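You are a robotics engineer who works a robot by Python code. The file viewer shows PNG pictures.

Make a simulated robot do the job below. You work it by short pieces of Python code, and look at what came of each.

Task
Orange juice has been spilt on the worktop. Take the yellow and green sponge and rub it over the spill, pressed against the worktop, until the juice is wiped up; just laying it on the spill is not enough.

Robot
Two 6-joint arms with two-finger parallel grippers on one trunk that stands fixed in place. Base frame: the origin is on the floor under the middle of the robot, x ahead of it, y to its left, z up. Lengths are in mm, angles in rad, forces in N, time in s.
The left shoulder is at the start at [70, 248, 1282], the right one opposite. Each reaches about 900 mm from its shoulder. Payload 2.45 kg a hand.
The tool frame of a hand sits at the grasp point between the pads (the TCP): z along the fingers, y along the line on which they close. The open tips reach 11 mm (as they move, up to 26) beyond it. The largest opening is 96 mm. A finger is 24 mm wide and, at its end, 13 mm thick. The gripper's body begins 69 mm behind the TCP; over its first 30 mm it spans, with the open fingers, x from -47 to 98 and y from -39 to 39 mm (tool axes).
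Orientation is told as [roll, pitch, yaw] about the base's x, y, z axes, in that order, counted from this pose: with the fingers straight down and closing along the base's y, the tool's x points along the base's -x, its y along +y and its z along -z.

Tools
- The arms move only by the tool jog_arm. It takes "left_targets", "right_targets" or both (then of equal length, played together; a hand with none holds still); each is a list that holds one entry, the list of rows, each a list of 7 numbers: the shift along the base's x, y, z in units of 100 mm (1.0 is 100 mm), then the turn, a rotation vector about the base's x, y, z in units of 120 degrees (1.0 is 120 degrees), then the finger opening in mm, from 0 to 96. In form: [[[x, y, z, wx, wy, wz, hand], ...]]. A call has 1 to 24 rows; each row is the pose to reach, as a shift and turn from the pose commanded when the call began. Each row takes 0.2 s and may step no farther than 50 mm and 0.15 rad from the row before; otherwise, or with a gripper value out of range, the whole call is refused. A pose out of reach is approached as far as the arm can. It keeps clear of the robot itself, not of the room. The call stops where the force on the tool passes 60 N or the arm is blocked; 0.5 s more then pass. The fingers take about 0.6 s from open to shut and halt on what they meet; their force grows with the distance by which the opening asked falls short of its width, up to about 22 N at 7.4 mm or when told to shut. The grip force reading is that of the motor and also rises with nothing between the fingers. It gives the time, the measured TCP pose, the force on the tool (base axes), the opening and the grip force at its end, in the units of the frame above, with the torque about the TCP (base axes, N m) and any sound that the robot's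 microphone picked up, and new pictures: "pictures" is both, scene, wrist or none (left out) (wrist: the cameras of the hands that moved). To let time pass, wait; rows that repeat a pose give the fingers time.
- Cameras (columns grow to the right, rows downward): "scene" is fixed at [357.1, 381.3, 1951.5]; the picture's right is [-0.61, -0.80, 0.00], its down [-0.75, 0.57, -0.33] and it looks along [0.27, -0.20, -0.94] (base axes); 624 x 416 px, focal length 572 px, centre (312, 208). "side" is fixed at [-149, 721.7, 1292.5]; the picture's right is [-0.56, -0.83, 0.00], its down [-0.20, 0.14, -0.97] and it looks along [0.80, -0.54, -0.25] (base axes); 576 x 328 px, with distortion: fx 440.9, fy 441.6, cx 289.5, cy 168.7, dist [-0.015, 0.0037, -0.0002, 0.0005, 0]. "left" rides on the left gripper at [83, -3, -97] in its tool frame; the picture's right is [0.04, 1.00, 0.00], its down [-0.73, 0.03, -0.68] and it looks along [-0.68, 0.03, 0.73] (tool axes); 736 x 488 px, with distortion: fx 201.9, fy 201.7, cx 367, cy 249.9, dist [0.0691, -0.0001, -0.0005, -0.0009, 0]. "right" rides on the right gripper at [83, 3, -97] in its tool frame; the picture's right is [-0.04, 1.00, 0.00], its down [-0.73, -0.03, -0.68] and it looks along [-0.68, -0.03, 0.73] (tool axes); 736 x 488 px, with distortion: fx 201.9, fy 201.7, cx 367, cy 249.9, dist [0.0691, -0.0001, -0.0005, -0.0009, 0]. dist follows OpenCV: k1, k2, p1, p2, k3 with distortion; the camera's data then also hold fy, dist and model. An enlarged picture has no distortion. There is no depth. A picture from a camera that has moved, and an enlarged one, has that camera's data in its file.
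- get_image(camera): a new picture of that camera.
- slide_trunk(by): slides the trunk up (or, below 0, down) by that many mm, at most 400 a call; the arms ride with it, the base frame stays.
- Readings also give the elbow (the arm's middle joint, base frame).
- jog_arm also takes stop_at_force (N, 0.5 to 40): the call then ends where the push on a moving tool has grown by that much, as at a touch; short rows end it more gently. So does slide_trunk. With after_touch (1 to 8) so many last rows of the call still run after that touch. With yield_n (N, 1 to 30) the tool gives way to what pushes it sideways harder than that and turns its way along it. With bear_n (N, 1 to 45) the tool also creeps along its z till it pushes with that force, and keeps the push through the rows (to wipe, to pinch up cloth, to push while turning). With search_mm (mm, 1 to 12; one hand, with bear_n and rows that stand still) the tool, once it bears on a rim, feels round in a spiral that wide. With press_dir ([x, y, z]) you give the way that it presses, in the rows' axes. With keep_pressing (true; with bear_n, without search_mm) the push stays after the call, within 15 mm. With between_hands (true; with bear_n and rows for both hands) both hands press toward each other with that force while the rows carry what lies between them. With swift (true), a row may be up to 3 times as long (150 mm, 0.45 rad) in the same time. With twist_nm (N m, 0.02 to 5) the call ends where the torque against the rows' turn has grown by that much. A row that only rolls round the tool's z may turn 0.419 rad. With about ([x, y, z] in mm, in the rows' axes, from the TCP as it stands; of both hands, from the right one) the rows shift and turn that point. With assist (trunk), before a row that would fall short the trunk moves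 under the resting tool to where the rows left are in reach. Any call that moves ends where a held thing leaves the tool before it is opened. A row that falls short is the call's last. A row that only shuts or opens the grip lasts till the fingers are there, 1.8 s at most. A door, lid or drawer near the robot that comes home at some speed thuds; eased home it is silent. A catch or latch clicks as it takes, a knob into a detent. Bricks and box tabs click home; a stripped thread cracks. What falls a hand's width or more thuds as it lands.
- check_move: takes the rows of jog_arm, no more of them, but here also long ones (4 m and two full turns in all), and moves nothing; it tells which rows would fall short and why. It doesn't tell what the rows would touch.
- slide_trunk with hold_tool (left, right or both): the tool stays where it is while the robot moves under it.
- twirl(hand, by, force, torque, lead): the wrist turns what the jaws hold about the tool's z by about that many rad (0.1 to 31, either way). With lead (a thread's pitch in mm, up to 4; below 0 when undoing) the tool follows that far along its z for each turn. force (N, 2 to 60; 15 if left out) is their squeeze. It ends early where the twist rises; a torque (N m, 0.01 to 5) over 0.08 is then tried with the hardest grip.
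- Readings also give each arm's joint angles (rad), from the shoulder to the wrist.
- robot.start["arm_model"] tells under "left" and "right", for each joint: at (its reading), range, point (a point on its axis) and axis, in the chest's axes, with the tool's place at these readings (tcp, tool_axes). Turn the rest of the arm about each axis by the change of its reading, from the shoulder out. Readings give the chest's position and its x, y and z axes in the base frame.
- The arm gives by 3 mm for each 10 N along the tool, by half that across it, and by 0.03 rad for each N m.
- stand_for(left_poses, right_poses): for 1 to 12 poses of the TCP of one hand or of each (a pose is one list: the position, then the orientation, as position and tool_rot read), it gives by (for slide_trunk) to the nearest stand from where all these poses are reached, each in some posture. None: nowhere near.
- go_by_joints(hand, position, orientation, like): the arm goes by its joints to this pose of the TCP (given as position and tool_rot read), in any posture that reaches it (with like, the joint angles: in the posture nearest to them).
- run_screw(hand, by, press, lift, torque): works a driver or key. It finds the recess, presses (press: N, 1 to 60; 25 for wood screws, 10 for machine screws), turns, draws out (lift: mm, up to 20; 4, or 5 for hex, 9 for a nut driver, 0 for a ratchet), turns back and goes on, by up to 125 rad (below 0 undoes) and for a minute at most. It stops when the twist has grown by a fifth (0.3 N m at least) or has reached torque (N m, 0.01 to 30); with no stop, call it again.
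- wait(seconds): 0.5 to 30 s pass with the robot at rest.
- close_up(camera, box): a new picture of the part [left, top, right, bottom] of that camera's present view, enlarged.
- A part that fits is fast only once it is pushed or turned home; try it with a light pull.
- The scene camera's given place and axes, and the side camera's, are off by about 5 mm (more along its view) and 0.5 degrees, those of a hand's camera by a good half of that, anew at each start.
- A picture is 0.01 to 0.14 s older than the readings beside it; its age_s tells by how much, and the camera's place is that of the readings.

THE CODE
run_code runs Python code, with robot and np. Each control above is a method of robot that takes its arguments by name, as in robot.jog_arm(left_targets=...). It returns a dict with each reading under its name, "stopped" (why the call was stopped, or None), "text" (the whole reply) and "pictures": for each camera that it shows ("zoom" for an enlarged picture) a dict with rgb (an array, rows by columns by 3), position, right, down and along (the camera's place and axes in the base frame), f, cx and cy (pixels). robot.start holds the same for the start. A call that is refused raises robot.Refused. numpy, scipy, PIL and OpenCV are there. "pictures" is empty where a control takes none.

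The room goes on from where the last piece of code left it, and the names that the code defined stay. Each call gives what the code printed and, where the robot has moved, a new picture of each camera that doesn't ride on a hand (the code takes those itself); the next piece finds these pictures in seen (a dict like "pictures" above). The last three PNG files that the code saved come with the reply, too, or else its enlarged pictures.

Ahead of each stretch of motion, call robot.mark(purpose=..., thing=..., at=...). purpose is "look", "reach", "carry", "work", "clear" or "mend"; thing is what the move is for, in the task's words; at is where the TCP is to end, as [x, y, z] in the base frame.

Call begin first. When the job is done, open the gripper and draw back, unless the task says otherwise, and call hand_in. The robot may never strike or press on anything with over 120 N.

Request:
begin()

```text
The code runs in /workdir/runs/start0.
clock: 0.0
left_position: [384.8, 438.9, 1119.3]
left_tool_rot: [-0.001, -0.001, 0.0]
left_contact_force: [-0.9, -0.2, 0.4]
left_ft_torque: [0.01, 0.01, -0.02]
left_finger_gap: 95.7
left_grasp_force: 0.1
left_joint angles: [2.967, 1.087, 0.0, 2.215, -1.283, -1.143, 0.625]
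left_elbow: [131.6, 581.8, 1452.7]
right_position: [563.6, -247.1, 1189.1]
right_tool_rot: [-0.002, 0.002, -0.001]
right_contact_force: [0.7, 0.2, -0.3]
right_ft_torque: [0.03, -0.02, -0.01]
right_finger_gap: 96.0
right_grasp_force: 0.1
right_joint angles: [2.555, 0.002, 0.0, 1.698, -0.002, -0.853, 0.0]
right_elbow: [303.5, -250.2, 1578.5]
trunk travel left (down, up): [-767.0, 73.0]
chest position: [4.1, 2.0, 1282.2]
chest axes: [[1.0, 0.0, -0.0031], [0.0, 1.0, -0.0014], [0.0031, 0.0014, 1.0]]
at 0 s; pictures: scene, side
```

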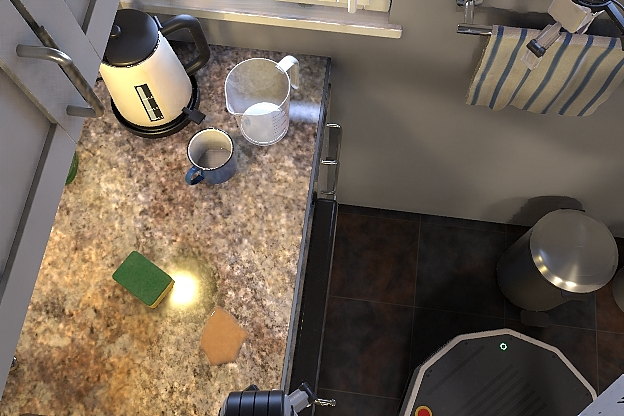

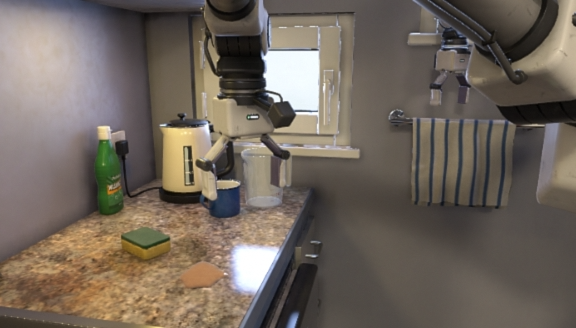

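```python
from PIL import Image
print(robot.start.keys())
for k,v in robot.start['pictures'].items():
    print(k,{a:b for a,b in v.items() if a!='rgb'})
a=robot.close_up(camera='scene',box=[90,230,280,380]); A=a['pictures']['zoom']
b=robot.close_up(camera='side',box=[100,210,260,310]); B=b['pictures']['zoom']
c=robot.get_image(camera='left'); C=c['pictures']['left']
for n,p in zip('abc',[A,B,C]):
    print({a:b for a,b in p.items() if a!='rgb'},p['rgb'].shape)
    Image.fromarray(p['rgb']).save(n+'.png')
print(robot.start['arm_model'])
```

```text
dict_keys(['stopped', 'text', 'clock', 'left_position', 'left_tool_rot', 'left_contact_force', 'left_ft_torque', 'left_finger_gap', 'left_grasp_force', 'left_joint angles', 'left_elbow', 'right_position', 'right_tool_rot', 'right_contact_force', 'right_ft_torque', 'right_finger_gap', 'right_grasp_force', 'right_joint angles', 'right_elbow', 'trunk travel left (down, up)', 'chest position', 'chest axes', 'pictures', 'arm_model'])
scene {'position': array([ 357.1,  381.3, 1951.5]), 'right': array([-0.6064, -0.7952,  0.    ]), 'down': array([-0.7494,  0.5715, -0.3343]), 'along': array([ 0.2659, -0.2027, -0.9424]), 'f': 571.5, 'cx': 312.0, 'cy': 208.0, 'age_s': 0.037}
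right {'position': array([ 481.1, -244.4, 1286.8]), 'right': array([ 4.190e-02,  9.991e-01, -8.000e-04]), 'down': array([ 0.7336, -0.0302,  0.6788]), 'along': array([ 0.6783, -0.0291, -0.7343]), 'f': 201.9, 'cx': 367.0, 'cy': 249.9, 'fy': 201.7, 'dist': array([ 0.0691, -0.0001, -0.0005, -0.0009,  0.    ]), 'model': 'radial', 'age_s': 0.027}
left {'position': array([ 301.4,  436.1, 1217.6]), 'right': array([-0.0395,  0.9992, -0.001 ]), 'down': array([0.7347, 0.0297, 0.6778]), 'along': array([ 0.6773,  0.026 , -0.7353]), 'f': 201.9, 'cx': 367.0, 'cy': 249.9, 'fy': 201.7, 'dist': array([ 0.0691, -0.0001, -0.0005, -0.0009,  0.    ]), 'model': 'radial', 'age_s': 0.033}
side {'position': array([-149. ,  721.7, 1292.5]), 'right': array([-0.5591, -0.8291,  0.    ]), 'down': array([-0.2042,  0.1377, -0.9692]), 'along': array([ 0.8035, -0.5419, -0.2463]), 'f': 440.9, 'cx': 289.5, 'cy': 168.7, 'fy': 441.6, 'dist': array([-0.015 ,  0.0037, -0.0002,  0.0005,  0.    ]), 'model': 'radial', 'age_s': 0.035}
{'position': array([ 357.1,  381.3, 1951.5]), 'right': array([-0.6064, -0.7952,  0.    ]), 'down': array([-0.7494,  0.5715, -0.3343]), 'along': array([ 0.2659, -0.2027, -0.9424]), 'f': 1584.9, 'cx': 664.2, 'cy': -61.0, 'age_s': 0.037} (416, 624, 3)
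{'position': array([-149. ,  721.7, 1292.5]), 'right': array([-0.5591, -0.8291,  0.    ]), 'down': array([-0.2042,  0.1377, -0.9692]), 'along': array([ 0.8035, -0.5419, -0.2463]), 'f': 1432.2, 'cx': 645.2, 'cy': -134.2, 'age_s': 0.035} (326, 576, 3)
{'position': array([ 301.4,  436.1, 1217.6]), 'right': array([-0.0395,  0.9992, -0.001 ]), 'down': array([0.7347, 0.0297, 0.6778]), 'along': array([ 0.6773,  0.026 , -0.7353]), 'f': 201.9, 'cx': 367.0, 'cy': 249.9, 'fy': 201.7, 'dist': array([ 0.0691, -0.0001, -0.0005, -0.0009,  0.    ]), 'model': 'radial', 'age_s': 0.033} (488, 736, 3)
{'left': {'at': [2.96636, 1.08804, 0.0, 2.21447, -1.28212, -1.14267, 0.62413], 'range': [[-1.15192, 2.96706], [-0.40143, 2.56563], [0.0, 0.0], [0.03491, 2.51327], [-2.86234, 2.86234], [-2.00713, 2.00713], [-3.00197, 3.00197]], 'point': [[66.0, 174.2, 0.7], [66.0, 246.5, 0.8], [75.0, 346.3, 52.5], [126.4, 579.1, 167.8], [220.4, 548.1, 135.0], [377.1, 435.8, 47.7], [377.4, 435.9, -7.3]], 'axis': [[0.0, -1.0, -0.0014], [-0.9852, -0.0002, 0.1712], [0.0, 0.0, 0.0], [-0.1516, 0.4655, -0.872], [-0.7404, 0.531, 0.4122], [-0.5846, -0.8113, -0.0049], [-0.0055, -0.0021, 1.0]], 'slides': [False, False, False, False, False, False, False], 'tcp': [378.2, 436.2, -158.9], 'tool_axes': [[-1.0, 0.0002, -0.0055], [0.0002, 1.0, 0.0021], [0.0055, 0.0021, -1.0]]}, 'right': {'at': [2.55499, 0.0014, 0.0, 1.69803, -0.0014, -0.85364, 0.00017], 'range': [[-1.15192, 2.96706], [-0.40143, 2.56563], [0.0, 0.0], [0.03491, 2.51327], [-2.86234, 2.86234], [-2.00713, 2.00713], [-3.00197, 3.00197]], 'point': [[66.0, -177.7, 0.2], [66.0, -250.0, 0.1], [128.1, -250.3, 94.2], [298.9, -250.9, 296.6], [394.6, -250.9, 255.1], [555.0, -250.6, 117.1], [555.3, -250.6, 62.1]], 'axis': [[0.0, -1.0, -0.0014], [0.8345, 0.0008, -0.551], [0.0,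 0.0, 0.0], [0.0008, 1.0, 0.0025], [0.7578, 0.0011, -0.6525], [0.0002, -1.0, -0.0015], [0.0063, 0.0015, -1.0]], 'slides': [False, False, False, False, False, False, False], 'tcp': [556.3, -250.3, -89.5], 'tool_axes': [[-1.0, 0.0001, -0.0063], [0.0, 1.0, 0.0015], [0.0063, 0.0015, -1.0]]}}
at 0 s; pictures: a.png, b.png, c.png
```

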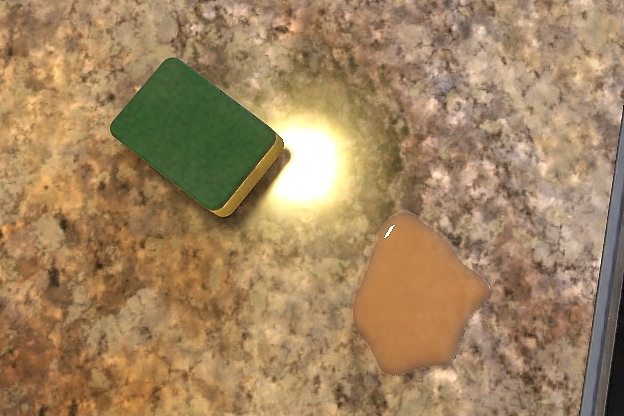

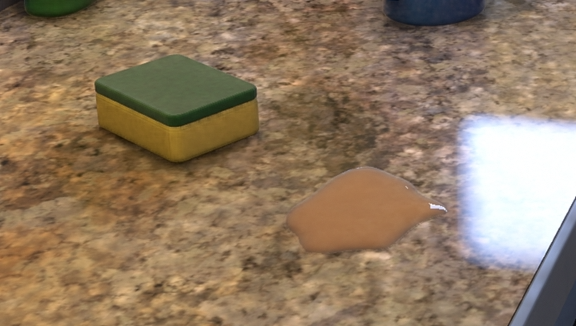

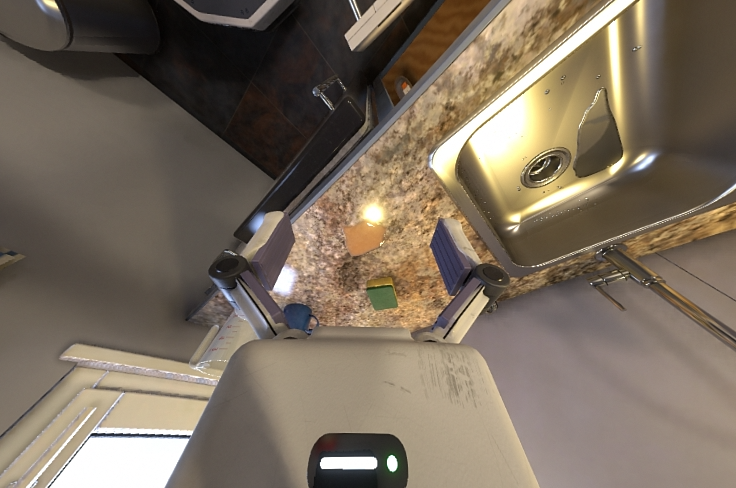

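```python
import cv2
def ray(p,u,v):
    if 'dist' in p:
        K=np.array([[p['f'],0,p['cx']],[0,p['fy'],p['cy']],[0,0,1]])
        x,y=cv2.undistortPoints(np.array([[[u,v]]],float),K,p['dist'])[0,0]
    else: x,y=(u-p['cx'])/p['f'],(v-p['cy'])/p['f']
    d=p['along']+x*p['right']+y*p['down']; return p['position'],d/np.linalg.norm(d)
def onz(p,u,v,z):
    o,d=ray(p,u,v); return o+d*(z-o[2])/d[2]
def tri(*rs):
    M=np.zeros((3,3));b=np.zeros(3)
    for o,d in rs:
        P=np.eye(3)-np.outer(d,d);M+=P;b+=P@o
    x=np.linalg.solve(M,b)
    return x.round(1),[round(np.linalg.norm(np.cross(x-o,d)),1) for o,d in rs]
def proj(p,X):
    d=np.array(X)-p['position'];x=d@p['right']/(d@p['along']);y=d@p['down']/(d@p['along'])
    if 'dist' in p:
        k=p['dist'];r2=x*x+y*y;s=1+k[0]*r2+k[1]*r2*r2
        x,y=x*s+2*k[2]*x*y+k[3]*(r2+2*x*x),y*s+k[2]*(r2+2*y*y)+2*k[3]*x*y
    return np.array([p['cx']+p['f']*x,p['cy']+p.get('fy',p['f'])*y])
for pa,pb in [((171,55),(178,53)),((108,129),(93,84)),((221,213),(175,118)),((280,136),(259,88)),((491,288),(441,208))]:
    print(tri(ray(A,*pa),ray(B,*pb)))
d=robot.close_up(camera='left',box=[320,205,430,320]); D=d['pictures']['zoom']
Image.fromarray(D['rgb']).save('d.png');print({a:b for a,b in D.items() if a!='rgb'})
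```

```text
(array([779.9, 474.4, 930.7]), [np.float64(1.8), np.float64(1.8)])
(array([762.9, 534.1, 928.2]), [np.float64(1.9), np.float64(1.9)])
(array([670.6, 506. , 931.7]), [np.float64(4.1), np.float64(4.1)])
(array([690.4, 447.9, 930.4]), [np.float64(3.5), np.float64(3.5)])
(array([532.6, 396.5, 900.2]), [np.float64(5.4), np.float64(5.4)])
{'position': array([ 301.4,  436.1, 1217.6]), 'right': array([-0.0395,  0.9992, -0.001 ]), 'down': array([0.7347, 0.0297, 0.6778]), 'along': array([ 0.6773,  0.026 , -0.7353]), 'f': 858.4, 'cx': 334.2, 'cy': 190.1, 'age_s': 0.033}
at 0 s; pictures: d.png
```

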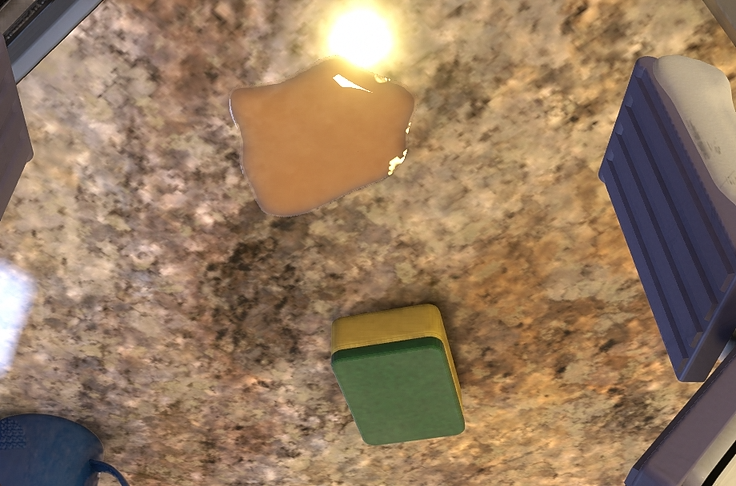

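```python
for pa,pb,pd in [((171,55),(178,53),(365,447)),((108,129),(93,84),(468,433)),((221,213),(175,118),(442,338)),((280,136),(259,88),(329,353)),((491,288),(441,208),(231,91))]:
    print(tri(ray(A,*pa),ray(B,*pb),ray(D,*pd)),tri(ray(A,*pa),ray(D,*pd)))
for z in (893,900):
  print(z)
  for p in [(405,210),(436,234),(491,288),(466,325),(451,362),(388,375),(353,313),(365,266),(383,221)]: print(onz(A,*p,z).round(0),end=' ')
  print()
  for p in [(270,215),(244,170),(231,91),(285,80),(330,58),(412,94),(406,160),(385,180),(300,213)]: print(onz(D,*p,z).round(0),end=' ')
  print()
  print('bottom',onz(D,334,319,z),onz(D,437,303,z),onz(B,177,163,z),onz(B,97,125,z),onz(B,259,130,z))
```

```text
(array([779.9, 474.3, 931.7]), [np.float64(1.9), np.float64(2.0), np.float64(1.3)]) (array([777.6, 473. , 934.5]), [np.float64(0.7), np.float64(0.7)])
(array([762.2, 534.7, 930.3]), [np.float64(2.9), np.float64(1.8), np.float64(2.3)]) (array([759.4, 533.2, 934.4]), [np.float64(1.9), np.float64(1.9)])
(array([670.1, 506.8, 932.2]), [np.float64(4.9), np.float64(3.5), np.float64(1.5)]) (array([668. , 504.9, 933.8]), [np.float64(3.0), np.float64(3.0)])
(array([690.3, 448. , 929.8]), [np.float64(3.4), np.float64(3.6), np.float64(0.8)]) (array([689.3, 446.5, 929.4]), [np.float64(1.7), np.float64(1.7)])
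(array([532.9, 397.1, 900.7]), [np.float64(6.1), np.float64(4.8), np.float64(1.4)]) (array([530.1, 395.1, 904.9]), [np.float64(3.6), np.float64(3.6)])
893
[608. 408. 893.] [582. 400. 893.] [531. 392. 893.] [522. 418. 893.] [508. 440. 893.] [526. 477. 893.] [573. 473. 893.] [593. 450. 893.] [611. 424. 893.] 
[620. 414. 893.] [588. 402. 893.] [540. 397. 893.] [532. 422. 893.] [520. 442. 893.] [538. 481. 893.] [579. 483. 893.] [592. 473. 893.] [618. 430. 893.] 
bottom [704.96471726 451.58760703 893.        ] [687.74194205 511.22277552 893.        ] [693.80360267 505.36545676 893.        ] [779.91571262 532.58562606 893.        ] [712.41752484 446.40649421 893.        ]
900
[606. 408. 900.] [581. 400. 900.] [530. 392. 900.] [521. 418. 900.] [507. 439. 900.] [525. 476. 900.] [571. 472. 900.] [592. 449. 900.] [609. 423. 900.] 
[613. 415. 900.] [582. 402. 900.] [535. 398. 900.] [528. 423. 900.] [515. 442. 900.] [533. 480. 900.] [573. 482. 900.] [586. 472. 900.] [611. 430. 900.] 
bottom [696.26184289 451.25361674 900.        ] [679.41047688 509.60275264 900.        ] [679.03608022 509.1560495  900.        ] [763.63934218 535.89926966 900.        ] [697.32385106 451.23016014 900.        ]
at 0 s; pictures: none, as the robot has not moved
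```

```python
S0=robot.start['pictures']['scene']
e1,e2=onz(S0,331,60,903),onz(S0,288,390,903);print(e1,e2)
t=(e1-e2)[:2];t/=np.linalg.norm(t);n=np.array([-t[1],t[0]]);print(t,n,n@e1[:2],n@[725,490],n@[531,395],n@[510,440])
for z in (1350,1400,1450): print(z,[n@onz(S0,*p,z)[:2] for p in [(119,5),(75,150),(5,385)]])
print('mug',onz(S0,212,150,990))
U=2*np.pi/3
print(robot.check_move(left_targets=[[[3.40,.51,-1.2,0,0,.29/U,96],[3.40,.51,-1.85,0,0,.29/U,96],[1.2,0,-1.85,0,0,.29/U,96]]])['text'])
```

```text
[895.92476679 -80.74219813 903.        ] [409.79339397 393.98985365 903.        ]
[ 0.71544528 -0.69866877] [0.69866877 0.71544528] 568.1880279423577 857.1030452711274 653.5940024501426 671.1169960674918
1350 [np.float64(826.60686298729), np.float64(829.5240537905735), np.float64(831.9383577335639)]
1400 [np.float64(801.3106901183212), np.float64(803.9853879205003), np.float64(806.1990015939155)]
1450 [np.float64(776.0145172493523), np.float64(778.4467220504272), np.float64(780.459645454267)]
mug [831.31449817 252.64734868 990.        ]
left hand would fall short: row 1, 2 (row 1: the arm is stretched; short by 12.0 mm and 0.017 rad; another posture of the arm reaches the last pose; with assist the robot looks for a place from which the rows are in reach)
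at 0 s; pictures: scene, side
```

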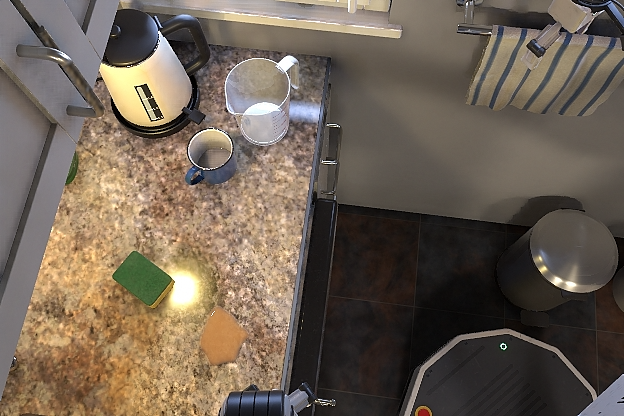

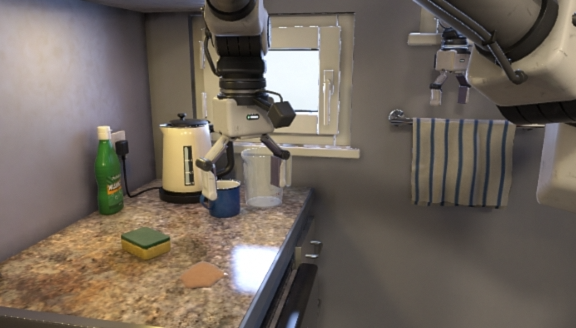

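```python
poses=[[725,490,1000,0,0,.29],[725,490,930,0,0,.29],[500,400,925,0,0,.29],[620,480,925,0,0,.29],[500,480,925,0,0,.29]]
r=robot.stand_for(left_poses=poses);print(r['text'])
r=robot.stand_for(left_poses=poses+[[745,500,925,0,0,.29]]);print(r['text'])
r=robot.stand_for(left_poses=poses+[[765,500,925,0,0,.29]]);print(r['text'])
from scipy.spatial.transform import Rotation as R
M=robot.start['arm_model']['left']
def fk(q):
    pts=np.array(M['point']+[M['tcp']],float);ax=np.array(M['axis'],float);T=np.array(M['tool_axes'],float)
    for i in range(7):
        if np.linalg.norm(ax[i])<.5: continue
        Ri=R.from_rotvec(ax[i]/np.linalg.norm(ax[i])*(q[i]-M['at'][i]))
        pts[i+1:]=Ri.apply(pts[i+1:]-pts[i])+pts[i]
        if i<6: ax[i+1:]=Ri.apply(ax[i+1:])
        T=Ri.apply(T)
    return pts,T
from scipy.optimize import least_squares
def ik(p,rpy,dz,q0):
    T0=R.from_euler('xyz',rpy).apply(np.array([[-1,0,0],[0,1,0],[0,0,-1.]]))
    ch=np.array([4.1,2,1282.2+dz]);idx=[0,1,3,4,5,6];rg=np.array(M['range'])[idx]
    def f(x):
        q=np.zeros(7);q[idx]=x;pts,T=fk(q);return np.r_[pts[-1]+ch-p,300*(T-T0).ravel()]
    s=least_squares(f,np.clip(np.array(q0)[idx],rg[:,0]+1e-3,rg[:,1]-1e-3),bounds=(rg[:,0],rg[:,1]))
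    q=np.zeros(7);q[idx]=s.x;return q.round(2),round(np.linalg.norm(s.fun),1),(fk(q)[0][3]+ch).round()
for dz in (0,-50,-100,-150,-200):
    q=M['at']
    for p,y in [([385,439,1119+dz],0),([550,460,1030],.15),([725,490,1000],.29),([725,490,932],.29),([600,440,932],.29),([490,420,932],.29)]:
        q,e,el=ik(np.array(p),[0,0,y],dz,q);print(dz,p,q,e,el)
```

```text
by: None
by: None
by: None
0 [385, 439, 1119] [ 2.94  1.07  0.    2.2  -1.27 -1.12  0.61] 0.0 [ 136.  578. 1453.]
0 [550, 460, 1030] [ 2.26  0.56  0.    1.59 -0.57 -0.67  0.17] 0.0 [ 335.  447. 1463.]
0 [725, 490, 1000] [ 1.54  0.35  0.    0.18  0.01 -1.35 -0.06] 11.2 [ 422.  378. 1242.]
0 [725, 490, 932] [ 1.44  0.35  0.    0.18  0.05 -1.25 -0.07] 20.8 [ 416.  376. 1206.]
0 [600, 440, 932] [ 1.93  0.41  0.    1.32 -0.25 -0.6   0.11] 0.0 [ 403.  397. 1378.]
0 [490, 420, 932] [ 2.11  0.54  0.    1.81 -0.86 -0.36  0.64] 0.0 [ 362.  442. 1423.]
-50 [385, 439, 1069] [ 2.94  1.07  0.    2.2  -1.27 -1.12  0.61] 0.0 [ 136.  578. 1403.]
-50 [550, 460, 1030] [ 2.37  0.56  0.    1.6  -0.58 -0.78  0.17] 0.0 [ 313.  449. 1440.]
-50 [725, 490, 1000] [ 1.61  0.35  0.    0.18 -0.02 -1.43 -0.06] 7.9 [ 424.  379. 1219.]
-50 [725, 490, 932] [ 1.51  0.35  0.    0.18  0.02 -1.32 -0.07] 13.2 [ 421.  378. 1182.]
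-50 [600, 440, 932] [ 2.05  0.42  0.    1.38 -0.31 -0.67  0.16] 0.0 [ 388.  403. 1365.]
-50 [490, 420, 932] [ 2.25  0.57  0.    1.86 -0.87 -0.46  0.64] 0.0 [ 335.  452. 1408.]
-100 [385, 439, 1019] [ 2.94  1.07  0.    2.2  -1.27 -1.12  0.61] 0.0 [ 136.  578. 1353.]
-100 [550, 460, 1030] [ 2.47  0.56  0.    1.59 -0.56 -0.88  0.16] 0.0 [ 293.  447. 1414.]
-100 [725, 490, 1000] [ 1.69  0.35  0.    0.18 -0.04 -1.5  -0.06] 7.8 [ 424.  379. 1196.]
-100 [725, 490, 932] [ 1.59  0.35  0.    0.18 -0.01 -1.4  -0.06] 8.7 [ 423.  379. 1159.]
-100 [600, 440, 932] [ 2.16  0.43  0.    1.41 -0.35 -0.74  0.19] 0.0 [ 370.  406. 1348.]
-100 [490, 420, 932] [ 2.38  0.59  0.    1.89 -0.84 -0.57  0.62] 0.0 [ 307.  458. 1389.]
-150 [385, 439, 969] [ 2.94  1.07  0.    2.2  -1.27 -1.12  0.61] 0.0 [ 136.  578. 1303.]
-150 [550, 460, 1030] [ 2.55  0.54  0.    1.56 -0.53 -0.99  0.14] 0.0 [ 275.  442. 1384.]
-150 [725, 490, 1000] [ 1.77  0.35  0.    0.18 -0.07 -1.57 -0.06] 10.9 [ 422.  378. 1173.]
-150 [725, 490, 932] [ 1.66  0.35  0.    0.18 -0.03 -1.47 -0.06] 7.4 [ 424.  379. 1136.]
-150 [600, 440, 932] [ 2.26  0.44  0.    1.42 -0.37 -0.83  0.2 ] 0.0 [ 352.  407. 1327.]
-150 [490, 420, 932] [ 2.51  0.6   0.    1.9  -0.8  -0.69  0.58] 0.0 [ 279.  459. 1366.]
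-200 [385, 439, 919] [ 2.94  1.07  0.    2.2  -1.27 -1.12  0.61] 0.0 [ 136.  578. 1253.]
-200 [550, 460, 1030] [ 2.62  0.52  0.    1.5  -0.5  -1.11  0.11] 0.0 [ 260.  434. 1351.]
-200 [725, 490, 1000] [ 1.84  0.35  0.    0.18 -0.09 -1.63 -0.05] 17.2 [ 418.  377. 1149.]
-200 [725, 490, 932] [ 1.74  0.35  0.    0.18 -0.06 -1.54 -0.06] 9.4 [ 423.  379. 1113.]
-200 [600, 440, 932] [ 2.35  0.43  0.    1.4  -0.37 -0.93  0.2 ] 0.0 [ 335.  405. 1301.]
-200 [490, 420, 932] [ 2.62  0.59  0.    1.88 -0.73 -0.8   0.53] 0.0 [ 253.  457. 1339.]
at 0 s; pictures: scene, side
```

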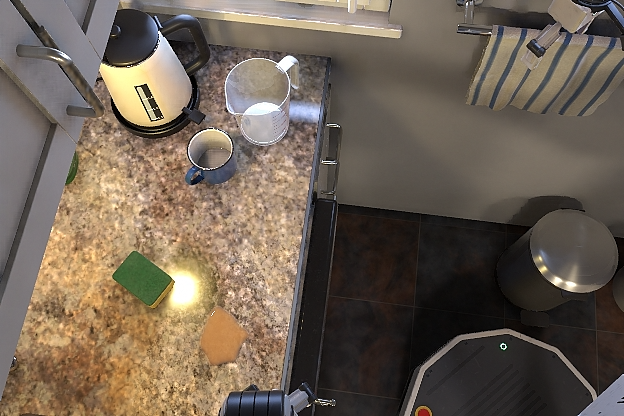

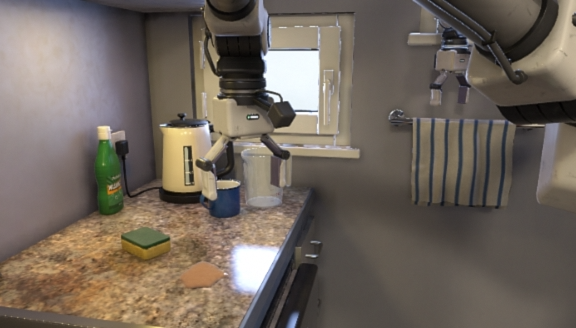

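```python
def rowto(p0,r0,p,r,g):
    w=(R.from_euler('xyz',r)*R.from_euler('xyz',r0).inv()).as_rotvec()/U
    return [*((np.array(p)-p0)/100),*w,g]
p0=np.array(robot.start['left_position']);r0=robot.start['left_tool_rot']
for pit in (-.2,-.25,-.3):
    q=M['at']
    for p in [[550,460,1030],[715,487,985],[725,490,932],[600,440,932],[490,420,932],[490,490,932]]:
        q,e,el=ik(np.array(p),[0,pit,.29],0,q);print(pit,p,q,e,el)
    print(robot.check_move(left_targets=[[rowto(p0,r0,p,[0,pit,.29],96) for p in [[712,486,985],[725,490,930],[600,440,930],[490,420,930]]]])['text'])
```

```text
-0.2 [550, 460, 1030] [ 2.33  0.62  0.    1.77 -0.98 -0.45  0.67] 0.0 [ 312.  465. 1474.]
-0.2 [715, 487, 985] [ 1.81  0.38  0.    0.83 -0.1  -0.77 -0.02] 0.0 [ 416.  389. 1338.]
-0.2 [725, 490, 932] [ 1.63  0.36  0.    0.62 -0.01 -0.81 -0.07] 0.0 [ 423.  382. 1273.]
-0.2 [600, 440, 932] [ 2.    0.44  0.    1.52 -0.55 -0.29  0.39] 0.0 [ 392.  408. 1397.]
-0.2 [490, 420, 932] [ 2.14  0.59  0.    1.96 -1.92 -0.27  1.65] 0.0 [ 350.  457. 1427.]
-0.2 [490, 490, 932] [ 2.17  0.79  0.    1.84 -1.59 -0.33  1.12] 0.0 [ 305.  515. 1409.]
every row is in reach
-0.25 [550, 460, 1030] [ 2.35  0.63  0.    1.81 -1.14 -0.41  0.82] 0.0 [ 307.  470. 1475.]
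-0.25 [715, 487, 985] [ 1.85  0.39  0.    0.92 -0.13 -0.67 -0.01] 0.0 [ 413.  391. 1350.]
-0.25 [725, 490, 932] [ 1.67  0.37  0.    0.73 -0.03 -0.69 -0.06] 0.0 [ 422.  384. 1290.]
-0.25 [600, 440, 932] [ 2.01  0.44  0.    1.56 -0.74 -0.22  0.57] 0.0 [ 390.  410. 1400.]
-0.25 [490, 420, 932] [ 2.14  0.6   0.    1.99 -2.19 -0.3   1.91] 0.0 [ 348.  460. 1426.]
-0.25 [490, 490, 932] [ 2.18  0.81  0.    1.87 -1.83 -0.33  1.34] 0.0 [ 300.  520. 1407.]
every row is in reach
-0.3 [550, 460, 1030] [ 2.36  0.65  0.    1.84 -1.34 -0.37  1.  ] 0.0 [ 303.  475. 1475.]
-0.3 [715, 487, 985] [ 1.88  0.4   0.    0.99 -0.16 -0.57  0.01] 0.0 [ 410.  393. 1359.]
-0.3 [725, 490, 932] [ 1.71  0.38  0.    0.82 -0.04 -0.59 -0.06] 0.0 [ 421.  386. 1302.]
-0.3 [600, 440, 932] [ 2.02  0.45  0.    1.6  -1.07 -0.17  0.89] 0.0 [ 388.  412. 1402.]
-0.3 [490, 420, 932] [ 2.14  0.61  0.    2.02 -2.4  -0.35  2.11] 0.0 [ 346.  463. 1424.]
-0.3 [490, 490, 932] [ 2.19  0.83  0.    1.9  -2.06 -0.34  1.55] 0.0 [ 295.  526. 1405.]
every row is in reach
at 0 s; pictures: scene, side
```

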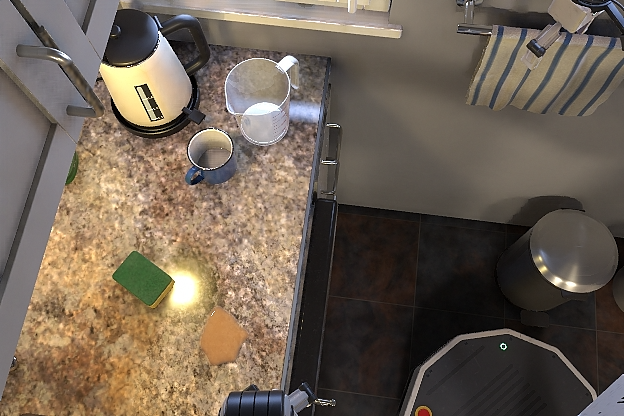

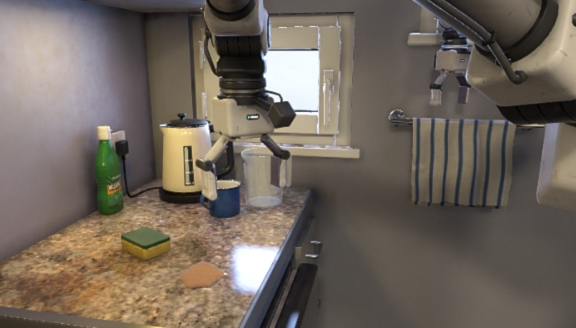

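```python
from scipy.spatial.transform import Slerp
cur_p=p0.copy();cur_r=list(r0)
ROT=[0,-.2,.29]
def show(r):
    print({k:r[k] for k in r if k.startswith('left') or k in('stopped','clock','chest position')})
def play(ps,rs,gs,**kw):
    global cur_p,cur_r
    rows=[[float(x) for x in rowto(cur_p,cur_r,p,r,g)] for p,r,g in zip(ps,rs,gs)]
    r=robot.jog_arm(left_targets=[rows],**kw)
    cur_p=np.array(ps[-1],float);cur_r=list(rs[-1])
    show(r);return r
def ease(N): 
    s=np.arange(1,N+1)/N; return .5*s+.5*(3*s*s-2*s**3)
def bez(pts,ss):
    out=[]
    for s in ss:
        q=[np.array(p,float) for p in pts]
        while len(q)>1: q=[a*(1-s)+b*s for a,b in zip(q,q[1:])]
        out.append(q[0])
    return out
pre=[714,487,982]
ss=ease(11)
ps=bez([cur_p,[590,468,1090],pre],ss)
sl=Slerp([0,1],R.from_euler('xyz',[cur_r,ROT]));rs=[sl(s).as_euler('xyz') for s in ss]
print(np.linalg.norm(np.diff([cur_p]+ps,axis=0),axis=1).round())
robot.mark(purpose='reach',thing='yellow and green sponge',at=pre)
r=play(ps,rs,[96-8*s for s in ss],pictures='wrist')
W=r['pictures']['left'];Image.fromarray(W['rgb']).resize((1472,976),Image.LANCZOS).save('w.png')
```

```text
[24. 31. 37. 40. 41. 41. 39. 36. 31. 26. 19.]
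{'stopped': None, 'clock': 3.4, 'left_position': [714.8, 486.5, 982.2], 'left_tool_rot': [0.001, -0.196, 0.287], 'left_contact_force': [-0.6, -0.4, 0.2], 'left_ft_torque': [-0.02, 0.0, -0.01], 'left_finger_gap': 89.7, 'left_grasp_force': 0.0, 'left_joint angles': [1.845, 0.387, 0.0, 0.887, -0.124, -0.74, -0.012], 'left_elbow': [413.8, 390.0, 1345.9], "left joints allow a turn about the tool's z of": [2.967, -2.967], 'chest position': [5.2, 0.6, 1281.6]}
at 3 s; pictures: scene, side, w.png
```

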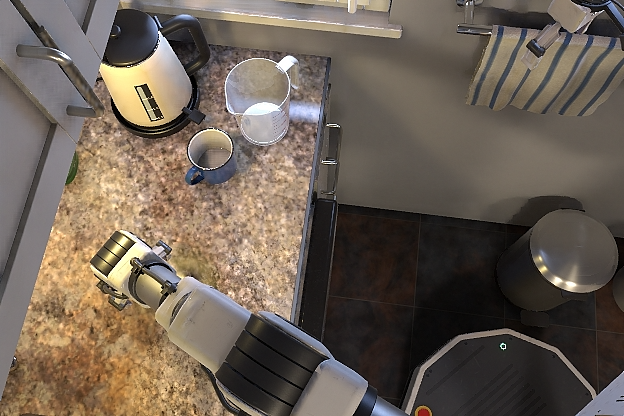

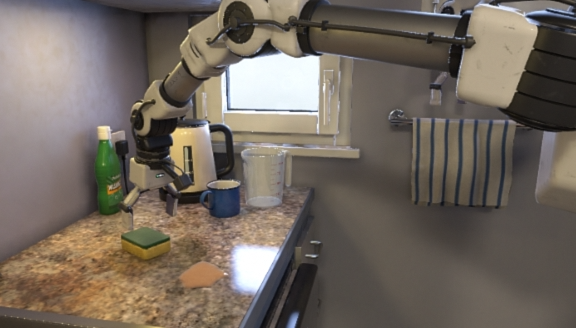

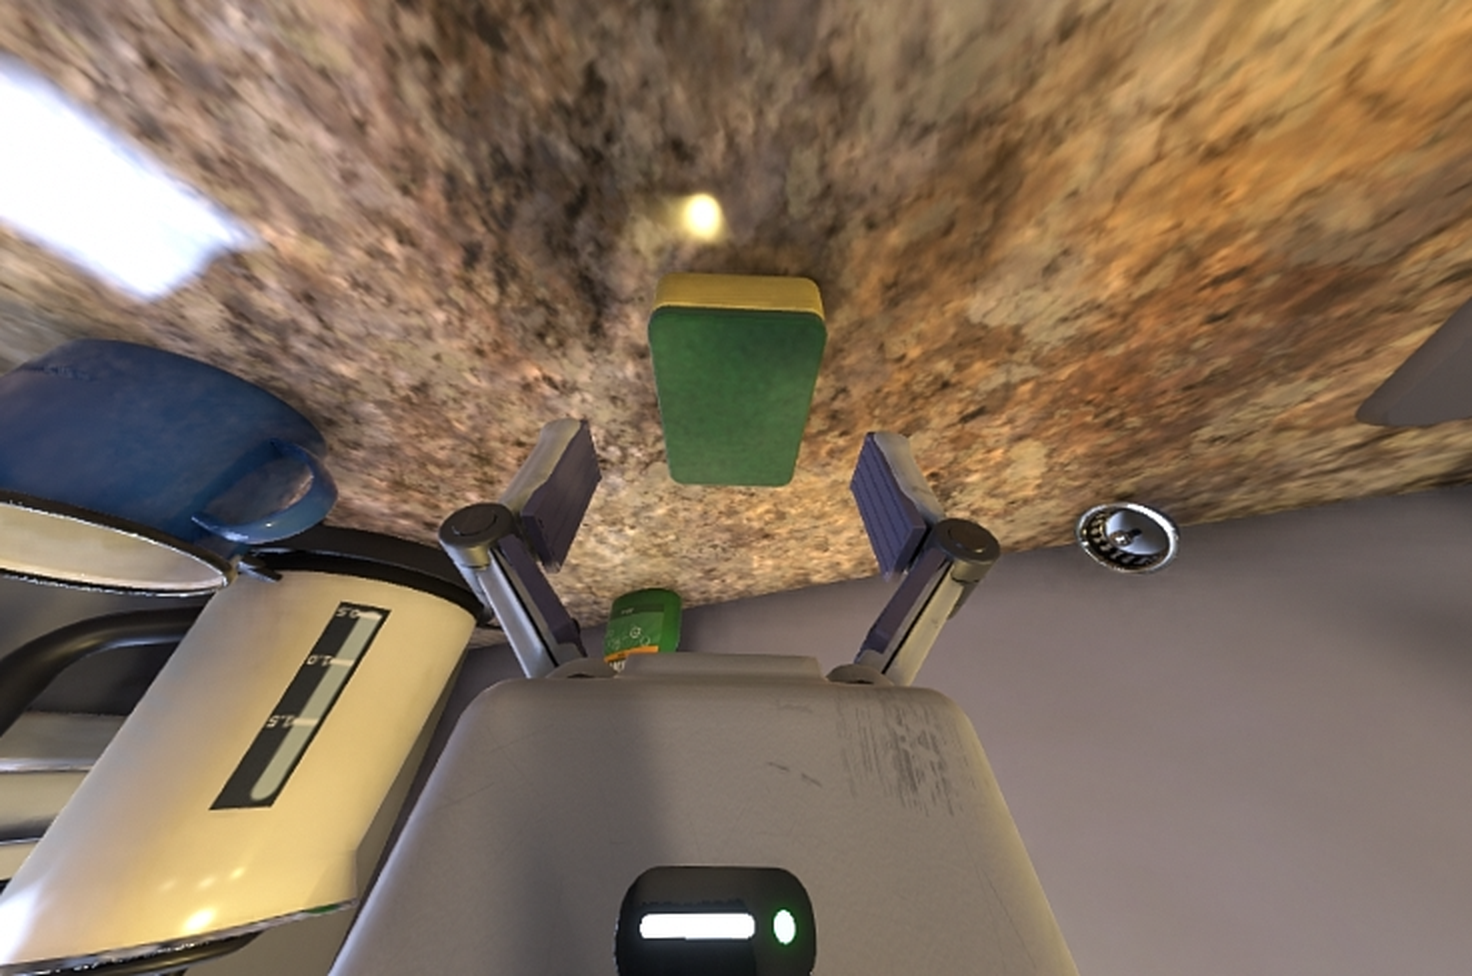

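```python
for pw,pd,pa in [((672,482),(365,446),(171,56)),((791,486),(467,432),(109,129)),((826,319),(441,340),(220,211)),((650,313),(330,355),(278,136))]:
    w=np.array(pw)/2
    print(tri(ray(W,*w),ray(D,*pd)),tri(ray(W,*w),ray(A,*pa)),onz(W,*w,932).round(1))
for pw,pd in [((660,274),(334,320)),((817,279),(437,304))]:
    w=np.array(pw)/2;print(tri(ray(W,*w),ray(D,*pd)),onz(W,*w,902))
# worktop height by matching its texture between two hand views
def ortho(p,z,xs,ys):
    X,Y=np.meshgrid(xs,ys);P=np.stack([X,Y,np.full_like(X,z)],-1).reshape(-1,3)
    uv=proj(p,P)-.5
    g=cv2.cvtColor(p['rgb'],cv2.COLOR_RGB2GRAY).astype(np.float32)
    o=cv2.remap(g,uv[0].reshape(X.shape).astype(np.float32),uv[1].reshape(X.shape).astype(np.float32),cv2.INTER_LINEAR)
    return cv2.GaussianBlur(o,(0,0),1)-cv2.GaussianBlur(o,(0,0),6)
xs=np.arange(630,740.);ys=np.arange(545,620.)
print([(z,round(float(np.corrcoef(ortho(W,z,xs,ys).ravel(),ortho(D,z,xs,ys).ravel())[0,1]),2)) for z in range(894,912)])
```

```text
(array([796.8, 476.1, 922.7]), [np.float64(0.9), np.float64(0.9)]) (array([774.4, 473.1, 940.5]), [np.float64(0.9), np.float64(0.9)]) [785.3 475.5 932. ]
(array([775. , 538.5, 924.9]), [np.float64(0.9), np.float64(0.9)]) (array([756.7, 529.3, 941.7]), [np.float64(0.4), np.float64(0.4)]) [768. 535. 932.]
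(array([686.7, 511. , 920.7]), [np.float64(0.1), np.float64(0.1)]) (array([665.2, 497. , 959.1]), [np.float64(3.5), np.float64(3.5)]) [681.4 506.6 932. ]
(array([707.7, 449.7, 917.3]), [np.float64(0.3), np.float64(0.3)]) (array([682.7, 447.6, 955.9]), [np.float64(3.6), np.float64(3.6)]) [698.6 450.4 932. ]
(array([704.6, 451.2, 894.1]), [np.float64(0.4), np.float64(0.4)]) [700.64772592 450.8988863  902.        ]
(array([685.8, 510.4, 895.2]), [np.float64(0.4), np.float64(0.4)]) [682.96567672 507.64276931 902.        ]
[(894, 0.61), (895, 0.63), (896, 0.59), (897, 0.5), (898, 0.4), (899, 0.31), (900, 0.23), (901, 0.17), (902, 0.13), (903, 0.09), (904, 0.05), (905, 0.02), (906, -0.01), (907, -0.03), (908, -0.05), (909, -0.06), (910, -0.07), (911, -0.07)]
at 3 s; pictures: none, as the robot has not moved
```

```python
E=robot.close_up(camera='side',box=[80,180,220,265])['pictures']['zoom']
F=robot.close_up(camera='left',box=[255,120,480,270])['pictures']['zoom']
Image.fromarray(E['rgb']).resize((E['rgb'].shape[1]*2,E['rgb'].shape[0]*2),Image.LANCZOS).save('e.png');Image.fromarray(F['rgb']).save('f.png')
T=R.from_euler('xyz',r['left_tool_rot']).apply(np.array([[-1,0,0],[0,1,0],[0,0,-1.]]));P=np.array(r['left_position'])
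for sy in (-1,1):
    for sx in (-1,1):
        X=P+T[0]*12*sx+T[1]*44.8*sy+T[2]*13.5;print(sy,sx,X.round(),2*proj(E,X).round(1),proj(F,X).round(1))
```

```text
-1 -1 [741. 448. 971.] [679.6 242. ] [160.7 386.4]
-1 1 [719. 441. 967.] [731.4 276.6] [140. 291.]
1 -1 [716. 534. 971.] [386.2 332.2] [569.2 399.3]
1 1 [693. 527. 967.] [437.4 370.8] [599.5 307.4]
at 3 s; pictures: e.png, f.png
```

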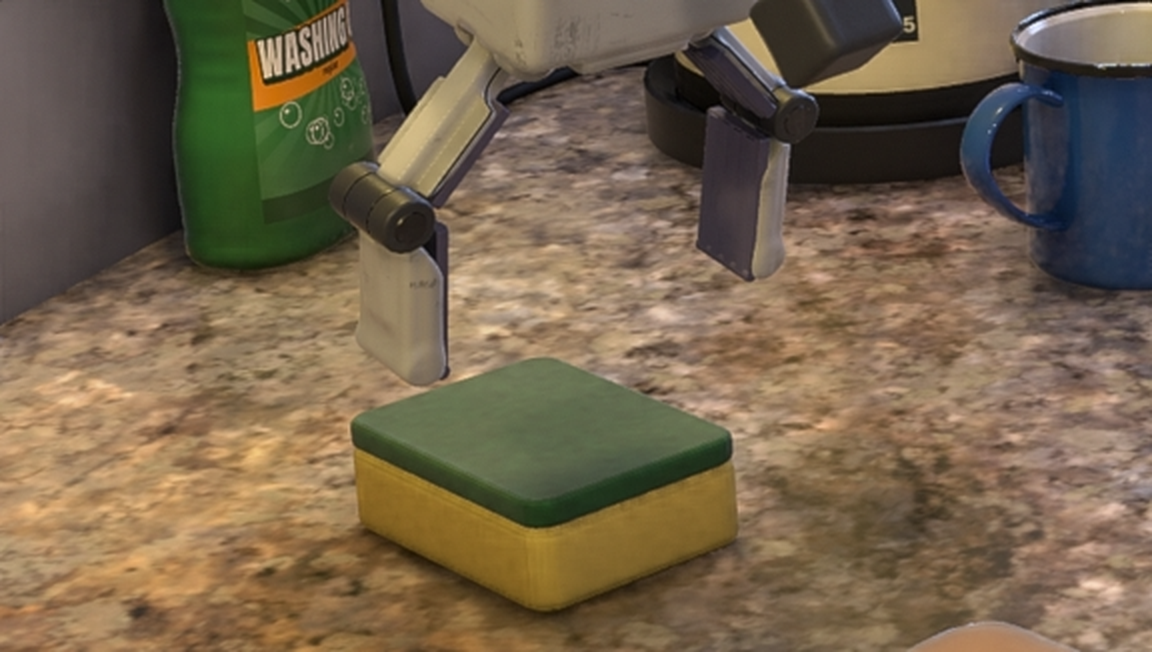

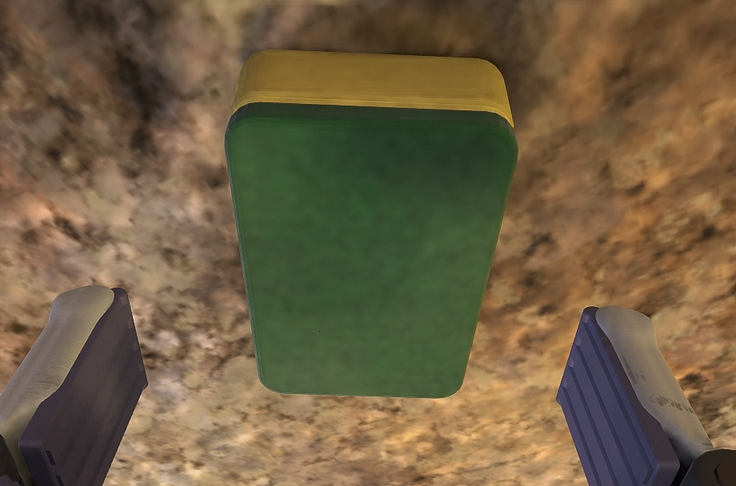

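```python
E2=dict(E);E2['cx']=E['cx']+7.5;E2['cy']=E['cy']+2
F2=dict(F);F2['position']=F['position']+2.7*F['right']
cs=[]
for pe,pf in [((350,420),(459,394)),((541,357),(264,389)),((540,500),(512,133)),((731,435),(231,125))]:
    x=tri(ray(E2,*np.array(pe)/2),ray(F2,*pf));print(x,onz(F2,*pf,930).round(1));cs.append(x[0])
print(np.mean(cs,0))
print(tri(ray(E2,541/2,611/2),ray(F2,496,62)),tri(ray(E2,737/2,535/2),ray(F2,250,53)))
```

```text
(array([767.7, 537.6, 930.7]), [np.float64(0.3), np.float64(0.3)]) [768.2 537.8 930. ]
(array([788.4, 479.3, 929.1]), [np.float64(0.8), np.float64(0.8)]) [786.3 478.5 930. ]
(array([683.1, 510. , 931.4]), [np.float64(0.5), np.float64(0.5)]) [683.4 510.1 930. ]
(array([701.1, 453.8, 930. ]), [np.float64(0.1), np.float64(0.1)]) [701.  453.7 930. ]
[735.075 495.175 930.3  ]
(array([684.2, 511.2, 899.8]), [np.float64(1.3), np.float64(1.3)]) (array([699.8, 454.5, 901.2]), [np.float64(0.2), np.float64(0.2)])
at 3 s; pictures: none, as the robot has not moved
```

```python
G=[731,494,933]
ss=ease(4);ps=bez([cur_p,[724,492,960],G],ss)
ck=robot.check_move(left_targets=[[rowto(cur_p,cur_r,p,ROT,88) for p in ps]])['text'];print(ck)
if 'every row' in ck:
    robot.mark(purpose='reach',thing='yellow and green sponge',at=G)
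    r=play(ps+[G],[ROT]*5,[88]*4+[0],pictures='wrist')
    W=r['pictures']['left'];Image.fromarray(W['rgb']).save('w.png')
    E=robot.close_up(camera='side',box=[80,190,220,275])['pictures']['zoom']
    Image.fromarray(E['rgb']).resize((E['rgb'].shape[1]*2,E['rgb'].shape[0]*2),Image.LANCZOS).save('e.png')
```

```text
every row is in reach
{'stopped': None, 'clock': 6.5, 'left_position': [731.3, 494.2, 937.1], 'left_tool_rot': [0.002, -0.205, 0.287], 'left_contact_force': [-0.6, -0.3, 7.7], 'left_ft_torque': [0.01, 0.01, 0.02], 'left_finger_gap': 24.7, 'left_grasp_force': 20.0, 'left_joint angles': [1.642, 0.367, 0.0, 0.607, -0.014, -0.822, -0.075], 'left_elbow': [420.2, 380.7, 1276.8], "left joints allow a turn about the tool's z of": [2.793, -2.967], 'chest position': [5.1, 0.1, 1282.4]}
at 7 s; pictures: scene, side, w.png, e.png
```

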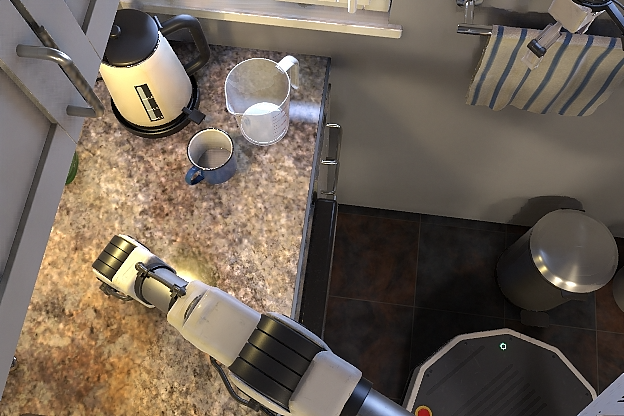

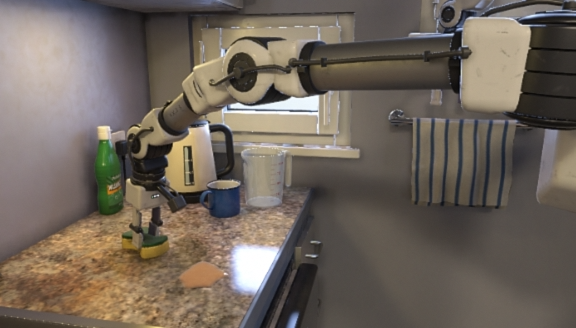

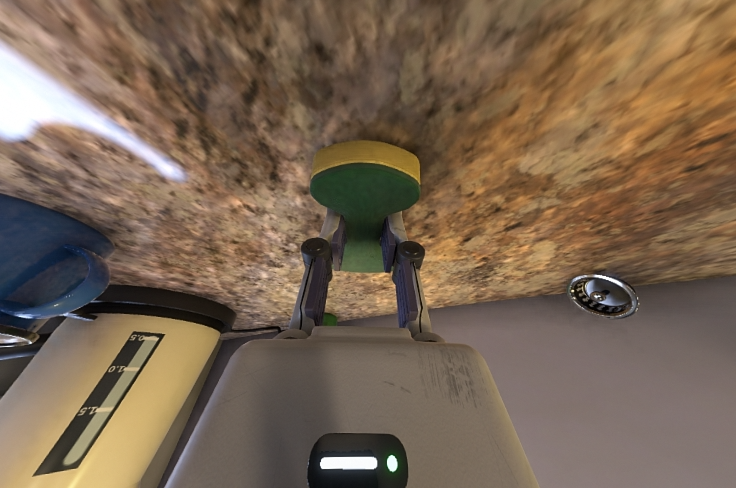

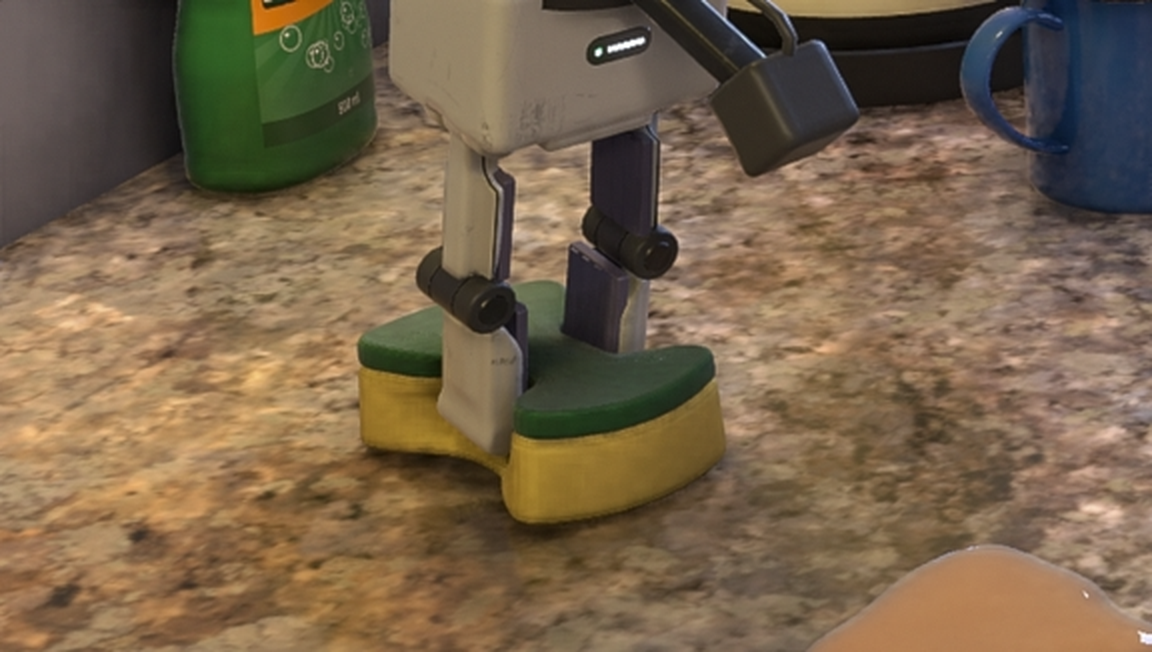

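```python
c0=np.array([566,441.]);eu=np.array([np.cos(.29),np.sin(.29)]);ev=np.array([-eu[1],eu[0]])
def uv(u,v,z): return np.r_[c0+u*eu+v*ev,z]
for p in [(430,160),(460,205),(490,245),(510,272)]:
    x=onz(C,*p,900)[:2];print('sink rim',x.round(),round((x-c0)@eu),round((x-c0)@ev))
st=uv(0,58,936)
ss=ease(9);ps=bez([cur_p,cur_p+[-15,0,60],st+[15,0,60],st],ss)
print(np.linalg.norm(np.diff([cur_p]+ps,axis=0),axis=1).round())
robot.mark(purpose='carry',thing='yellow and green sponge',at=[float(x) for x in st])
r=play(ps,[ROT]*9,[0]*9,pictures='wrist')
W=r['pictures']['left'];Image.fromarray(W['rgb']).save('w.png')
E=robot.close_up(camera='side',box=[120,225,260,310])['pictures']['zoom']
Image.fromarray(E['rgb']).resize((E['rgb'].shape[1]*2,E['rgb'].shape[0]*2),Image.LANCZOS).save('e.png')
```

```text
sink rim [407. 534.] -125 135
sink rim [481. 606.] -35 182
sink rim [570. 698.] 78 245
sink rim [650. 778.] 177 299
[13. 19. 26. 32. 34. 32. 26. 19. 13.]
{'stopped': None, 'clock': 9.1, 'left_position': [548.3, 498.7, 938.0], 'left_tool_rot': [0.0, -0.197, 0.291], 'left_contact_force': [2.4, 1.2, 6.4], 'left_ft_torque': [-0.04, -0.04, -0.03], 'left_finger_gap': 31.6, 'left_grasp_force': 12.6, 'left_joint angles': [2.112, 0.663, 0.0, 1.641, -0.99, -0.309, 0.613], 'left_elbow': [337.4, 481.7, 1406.3], "left joints allow a turn about the tool's z of": [3.665, -2.443], 'chest position': [5.3, 0.6, 1282.5]}
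at 9 s; pictures: scene, side, w.png, e.png
```

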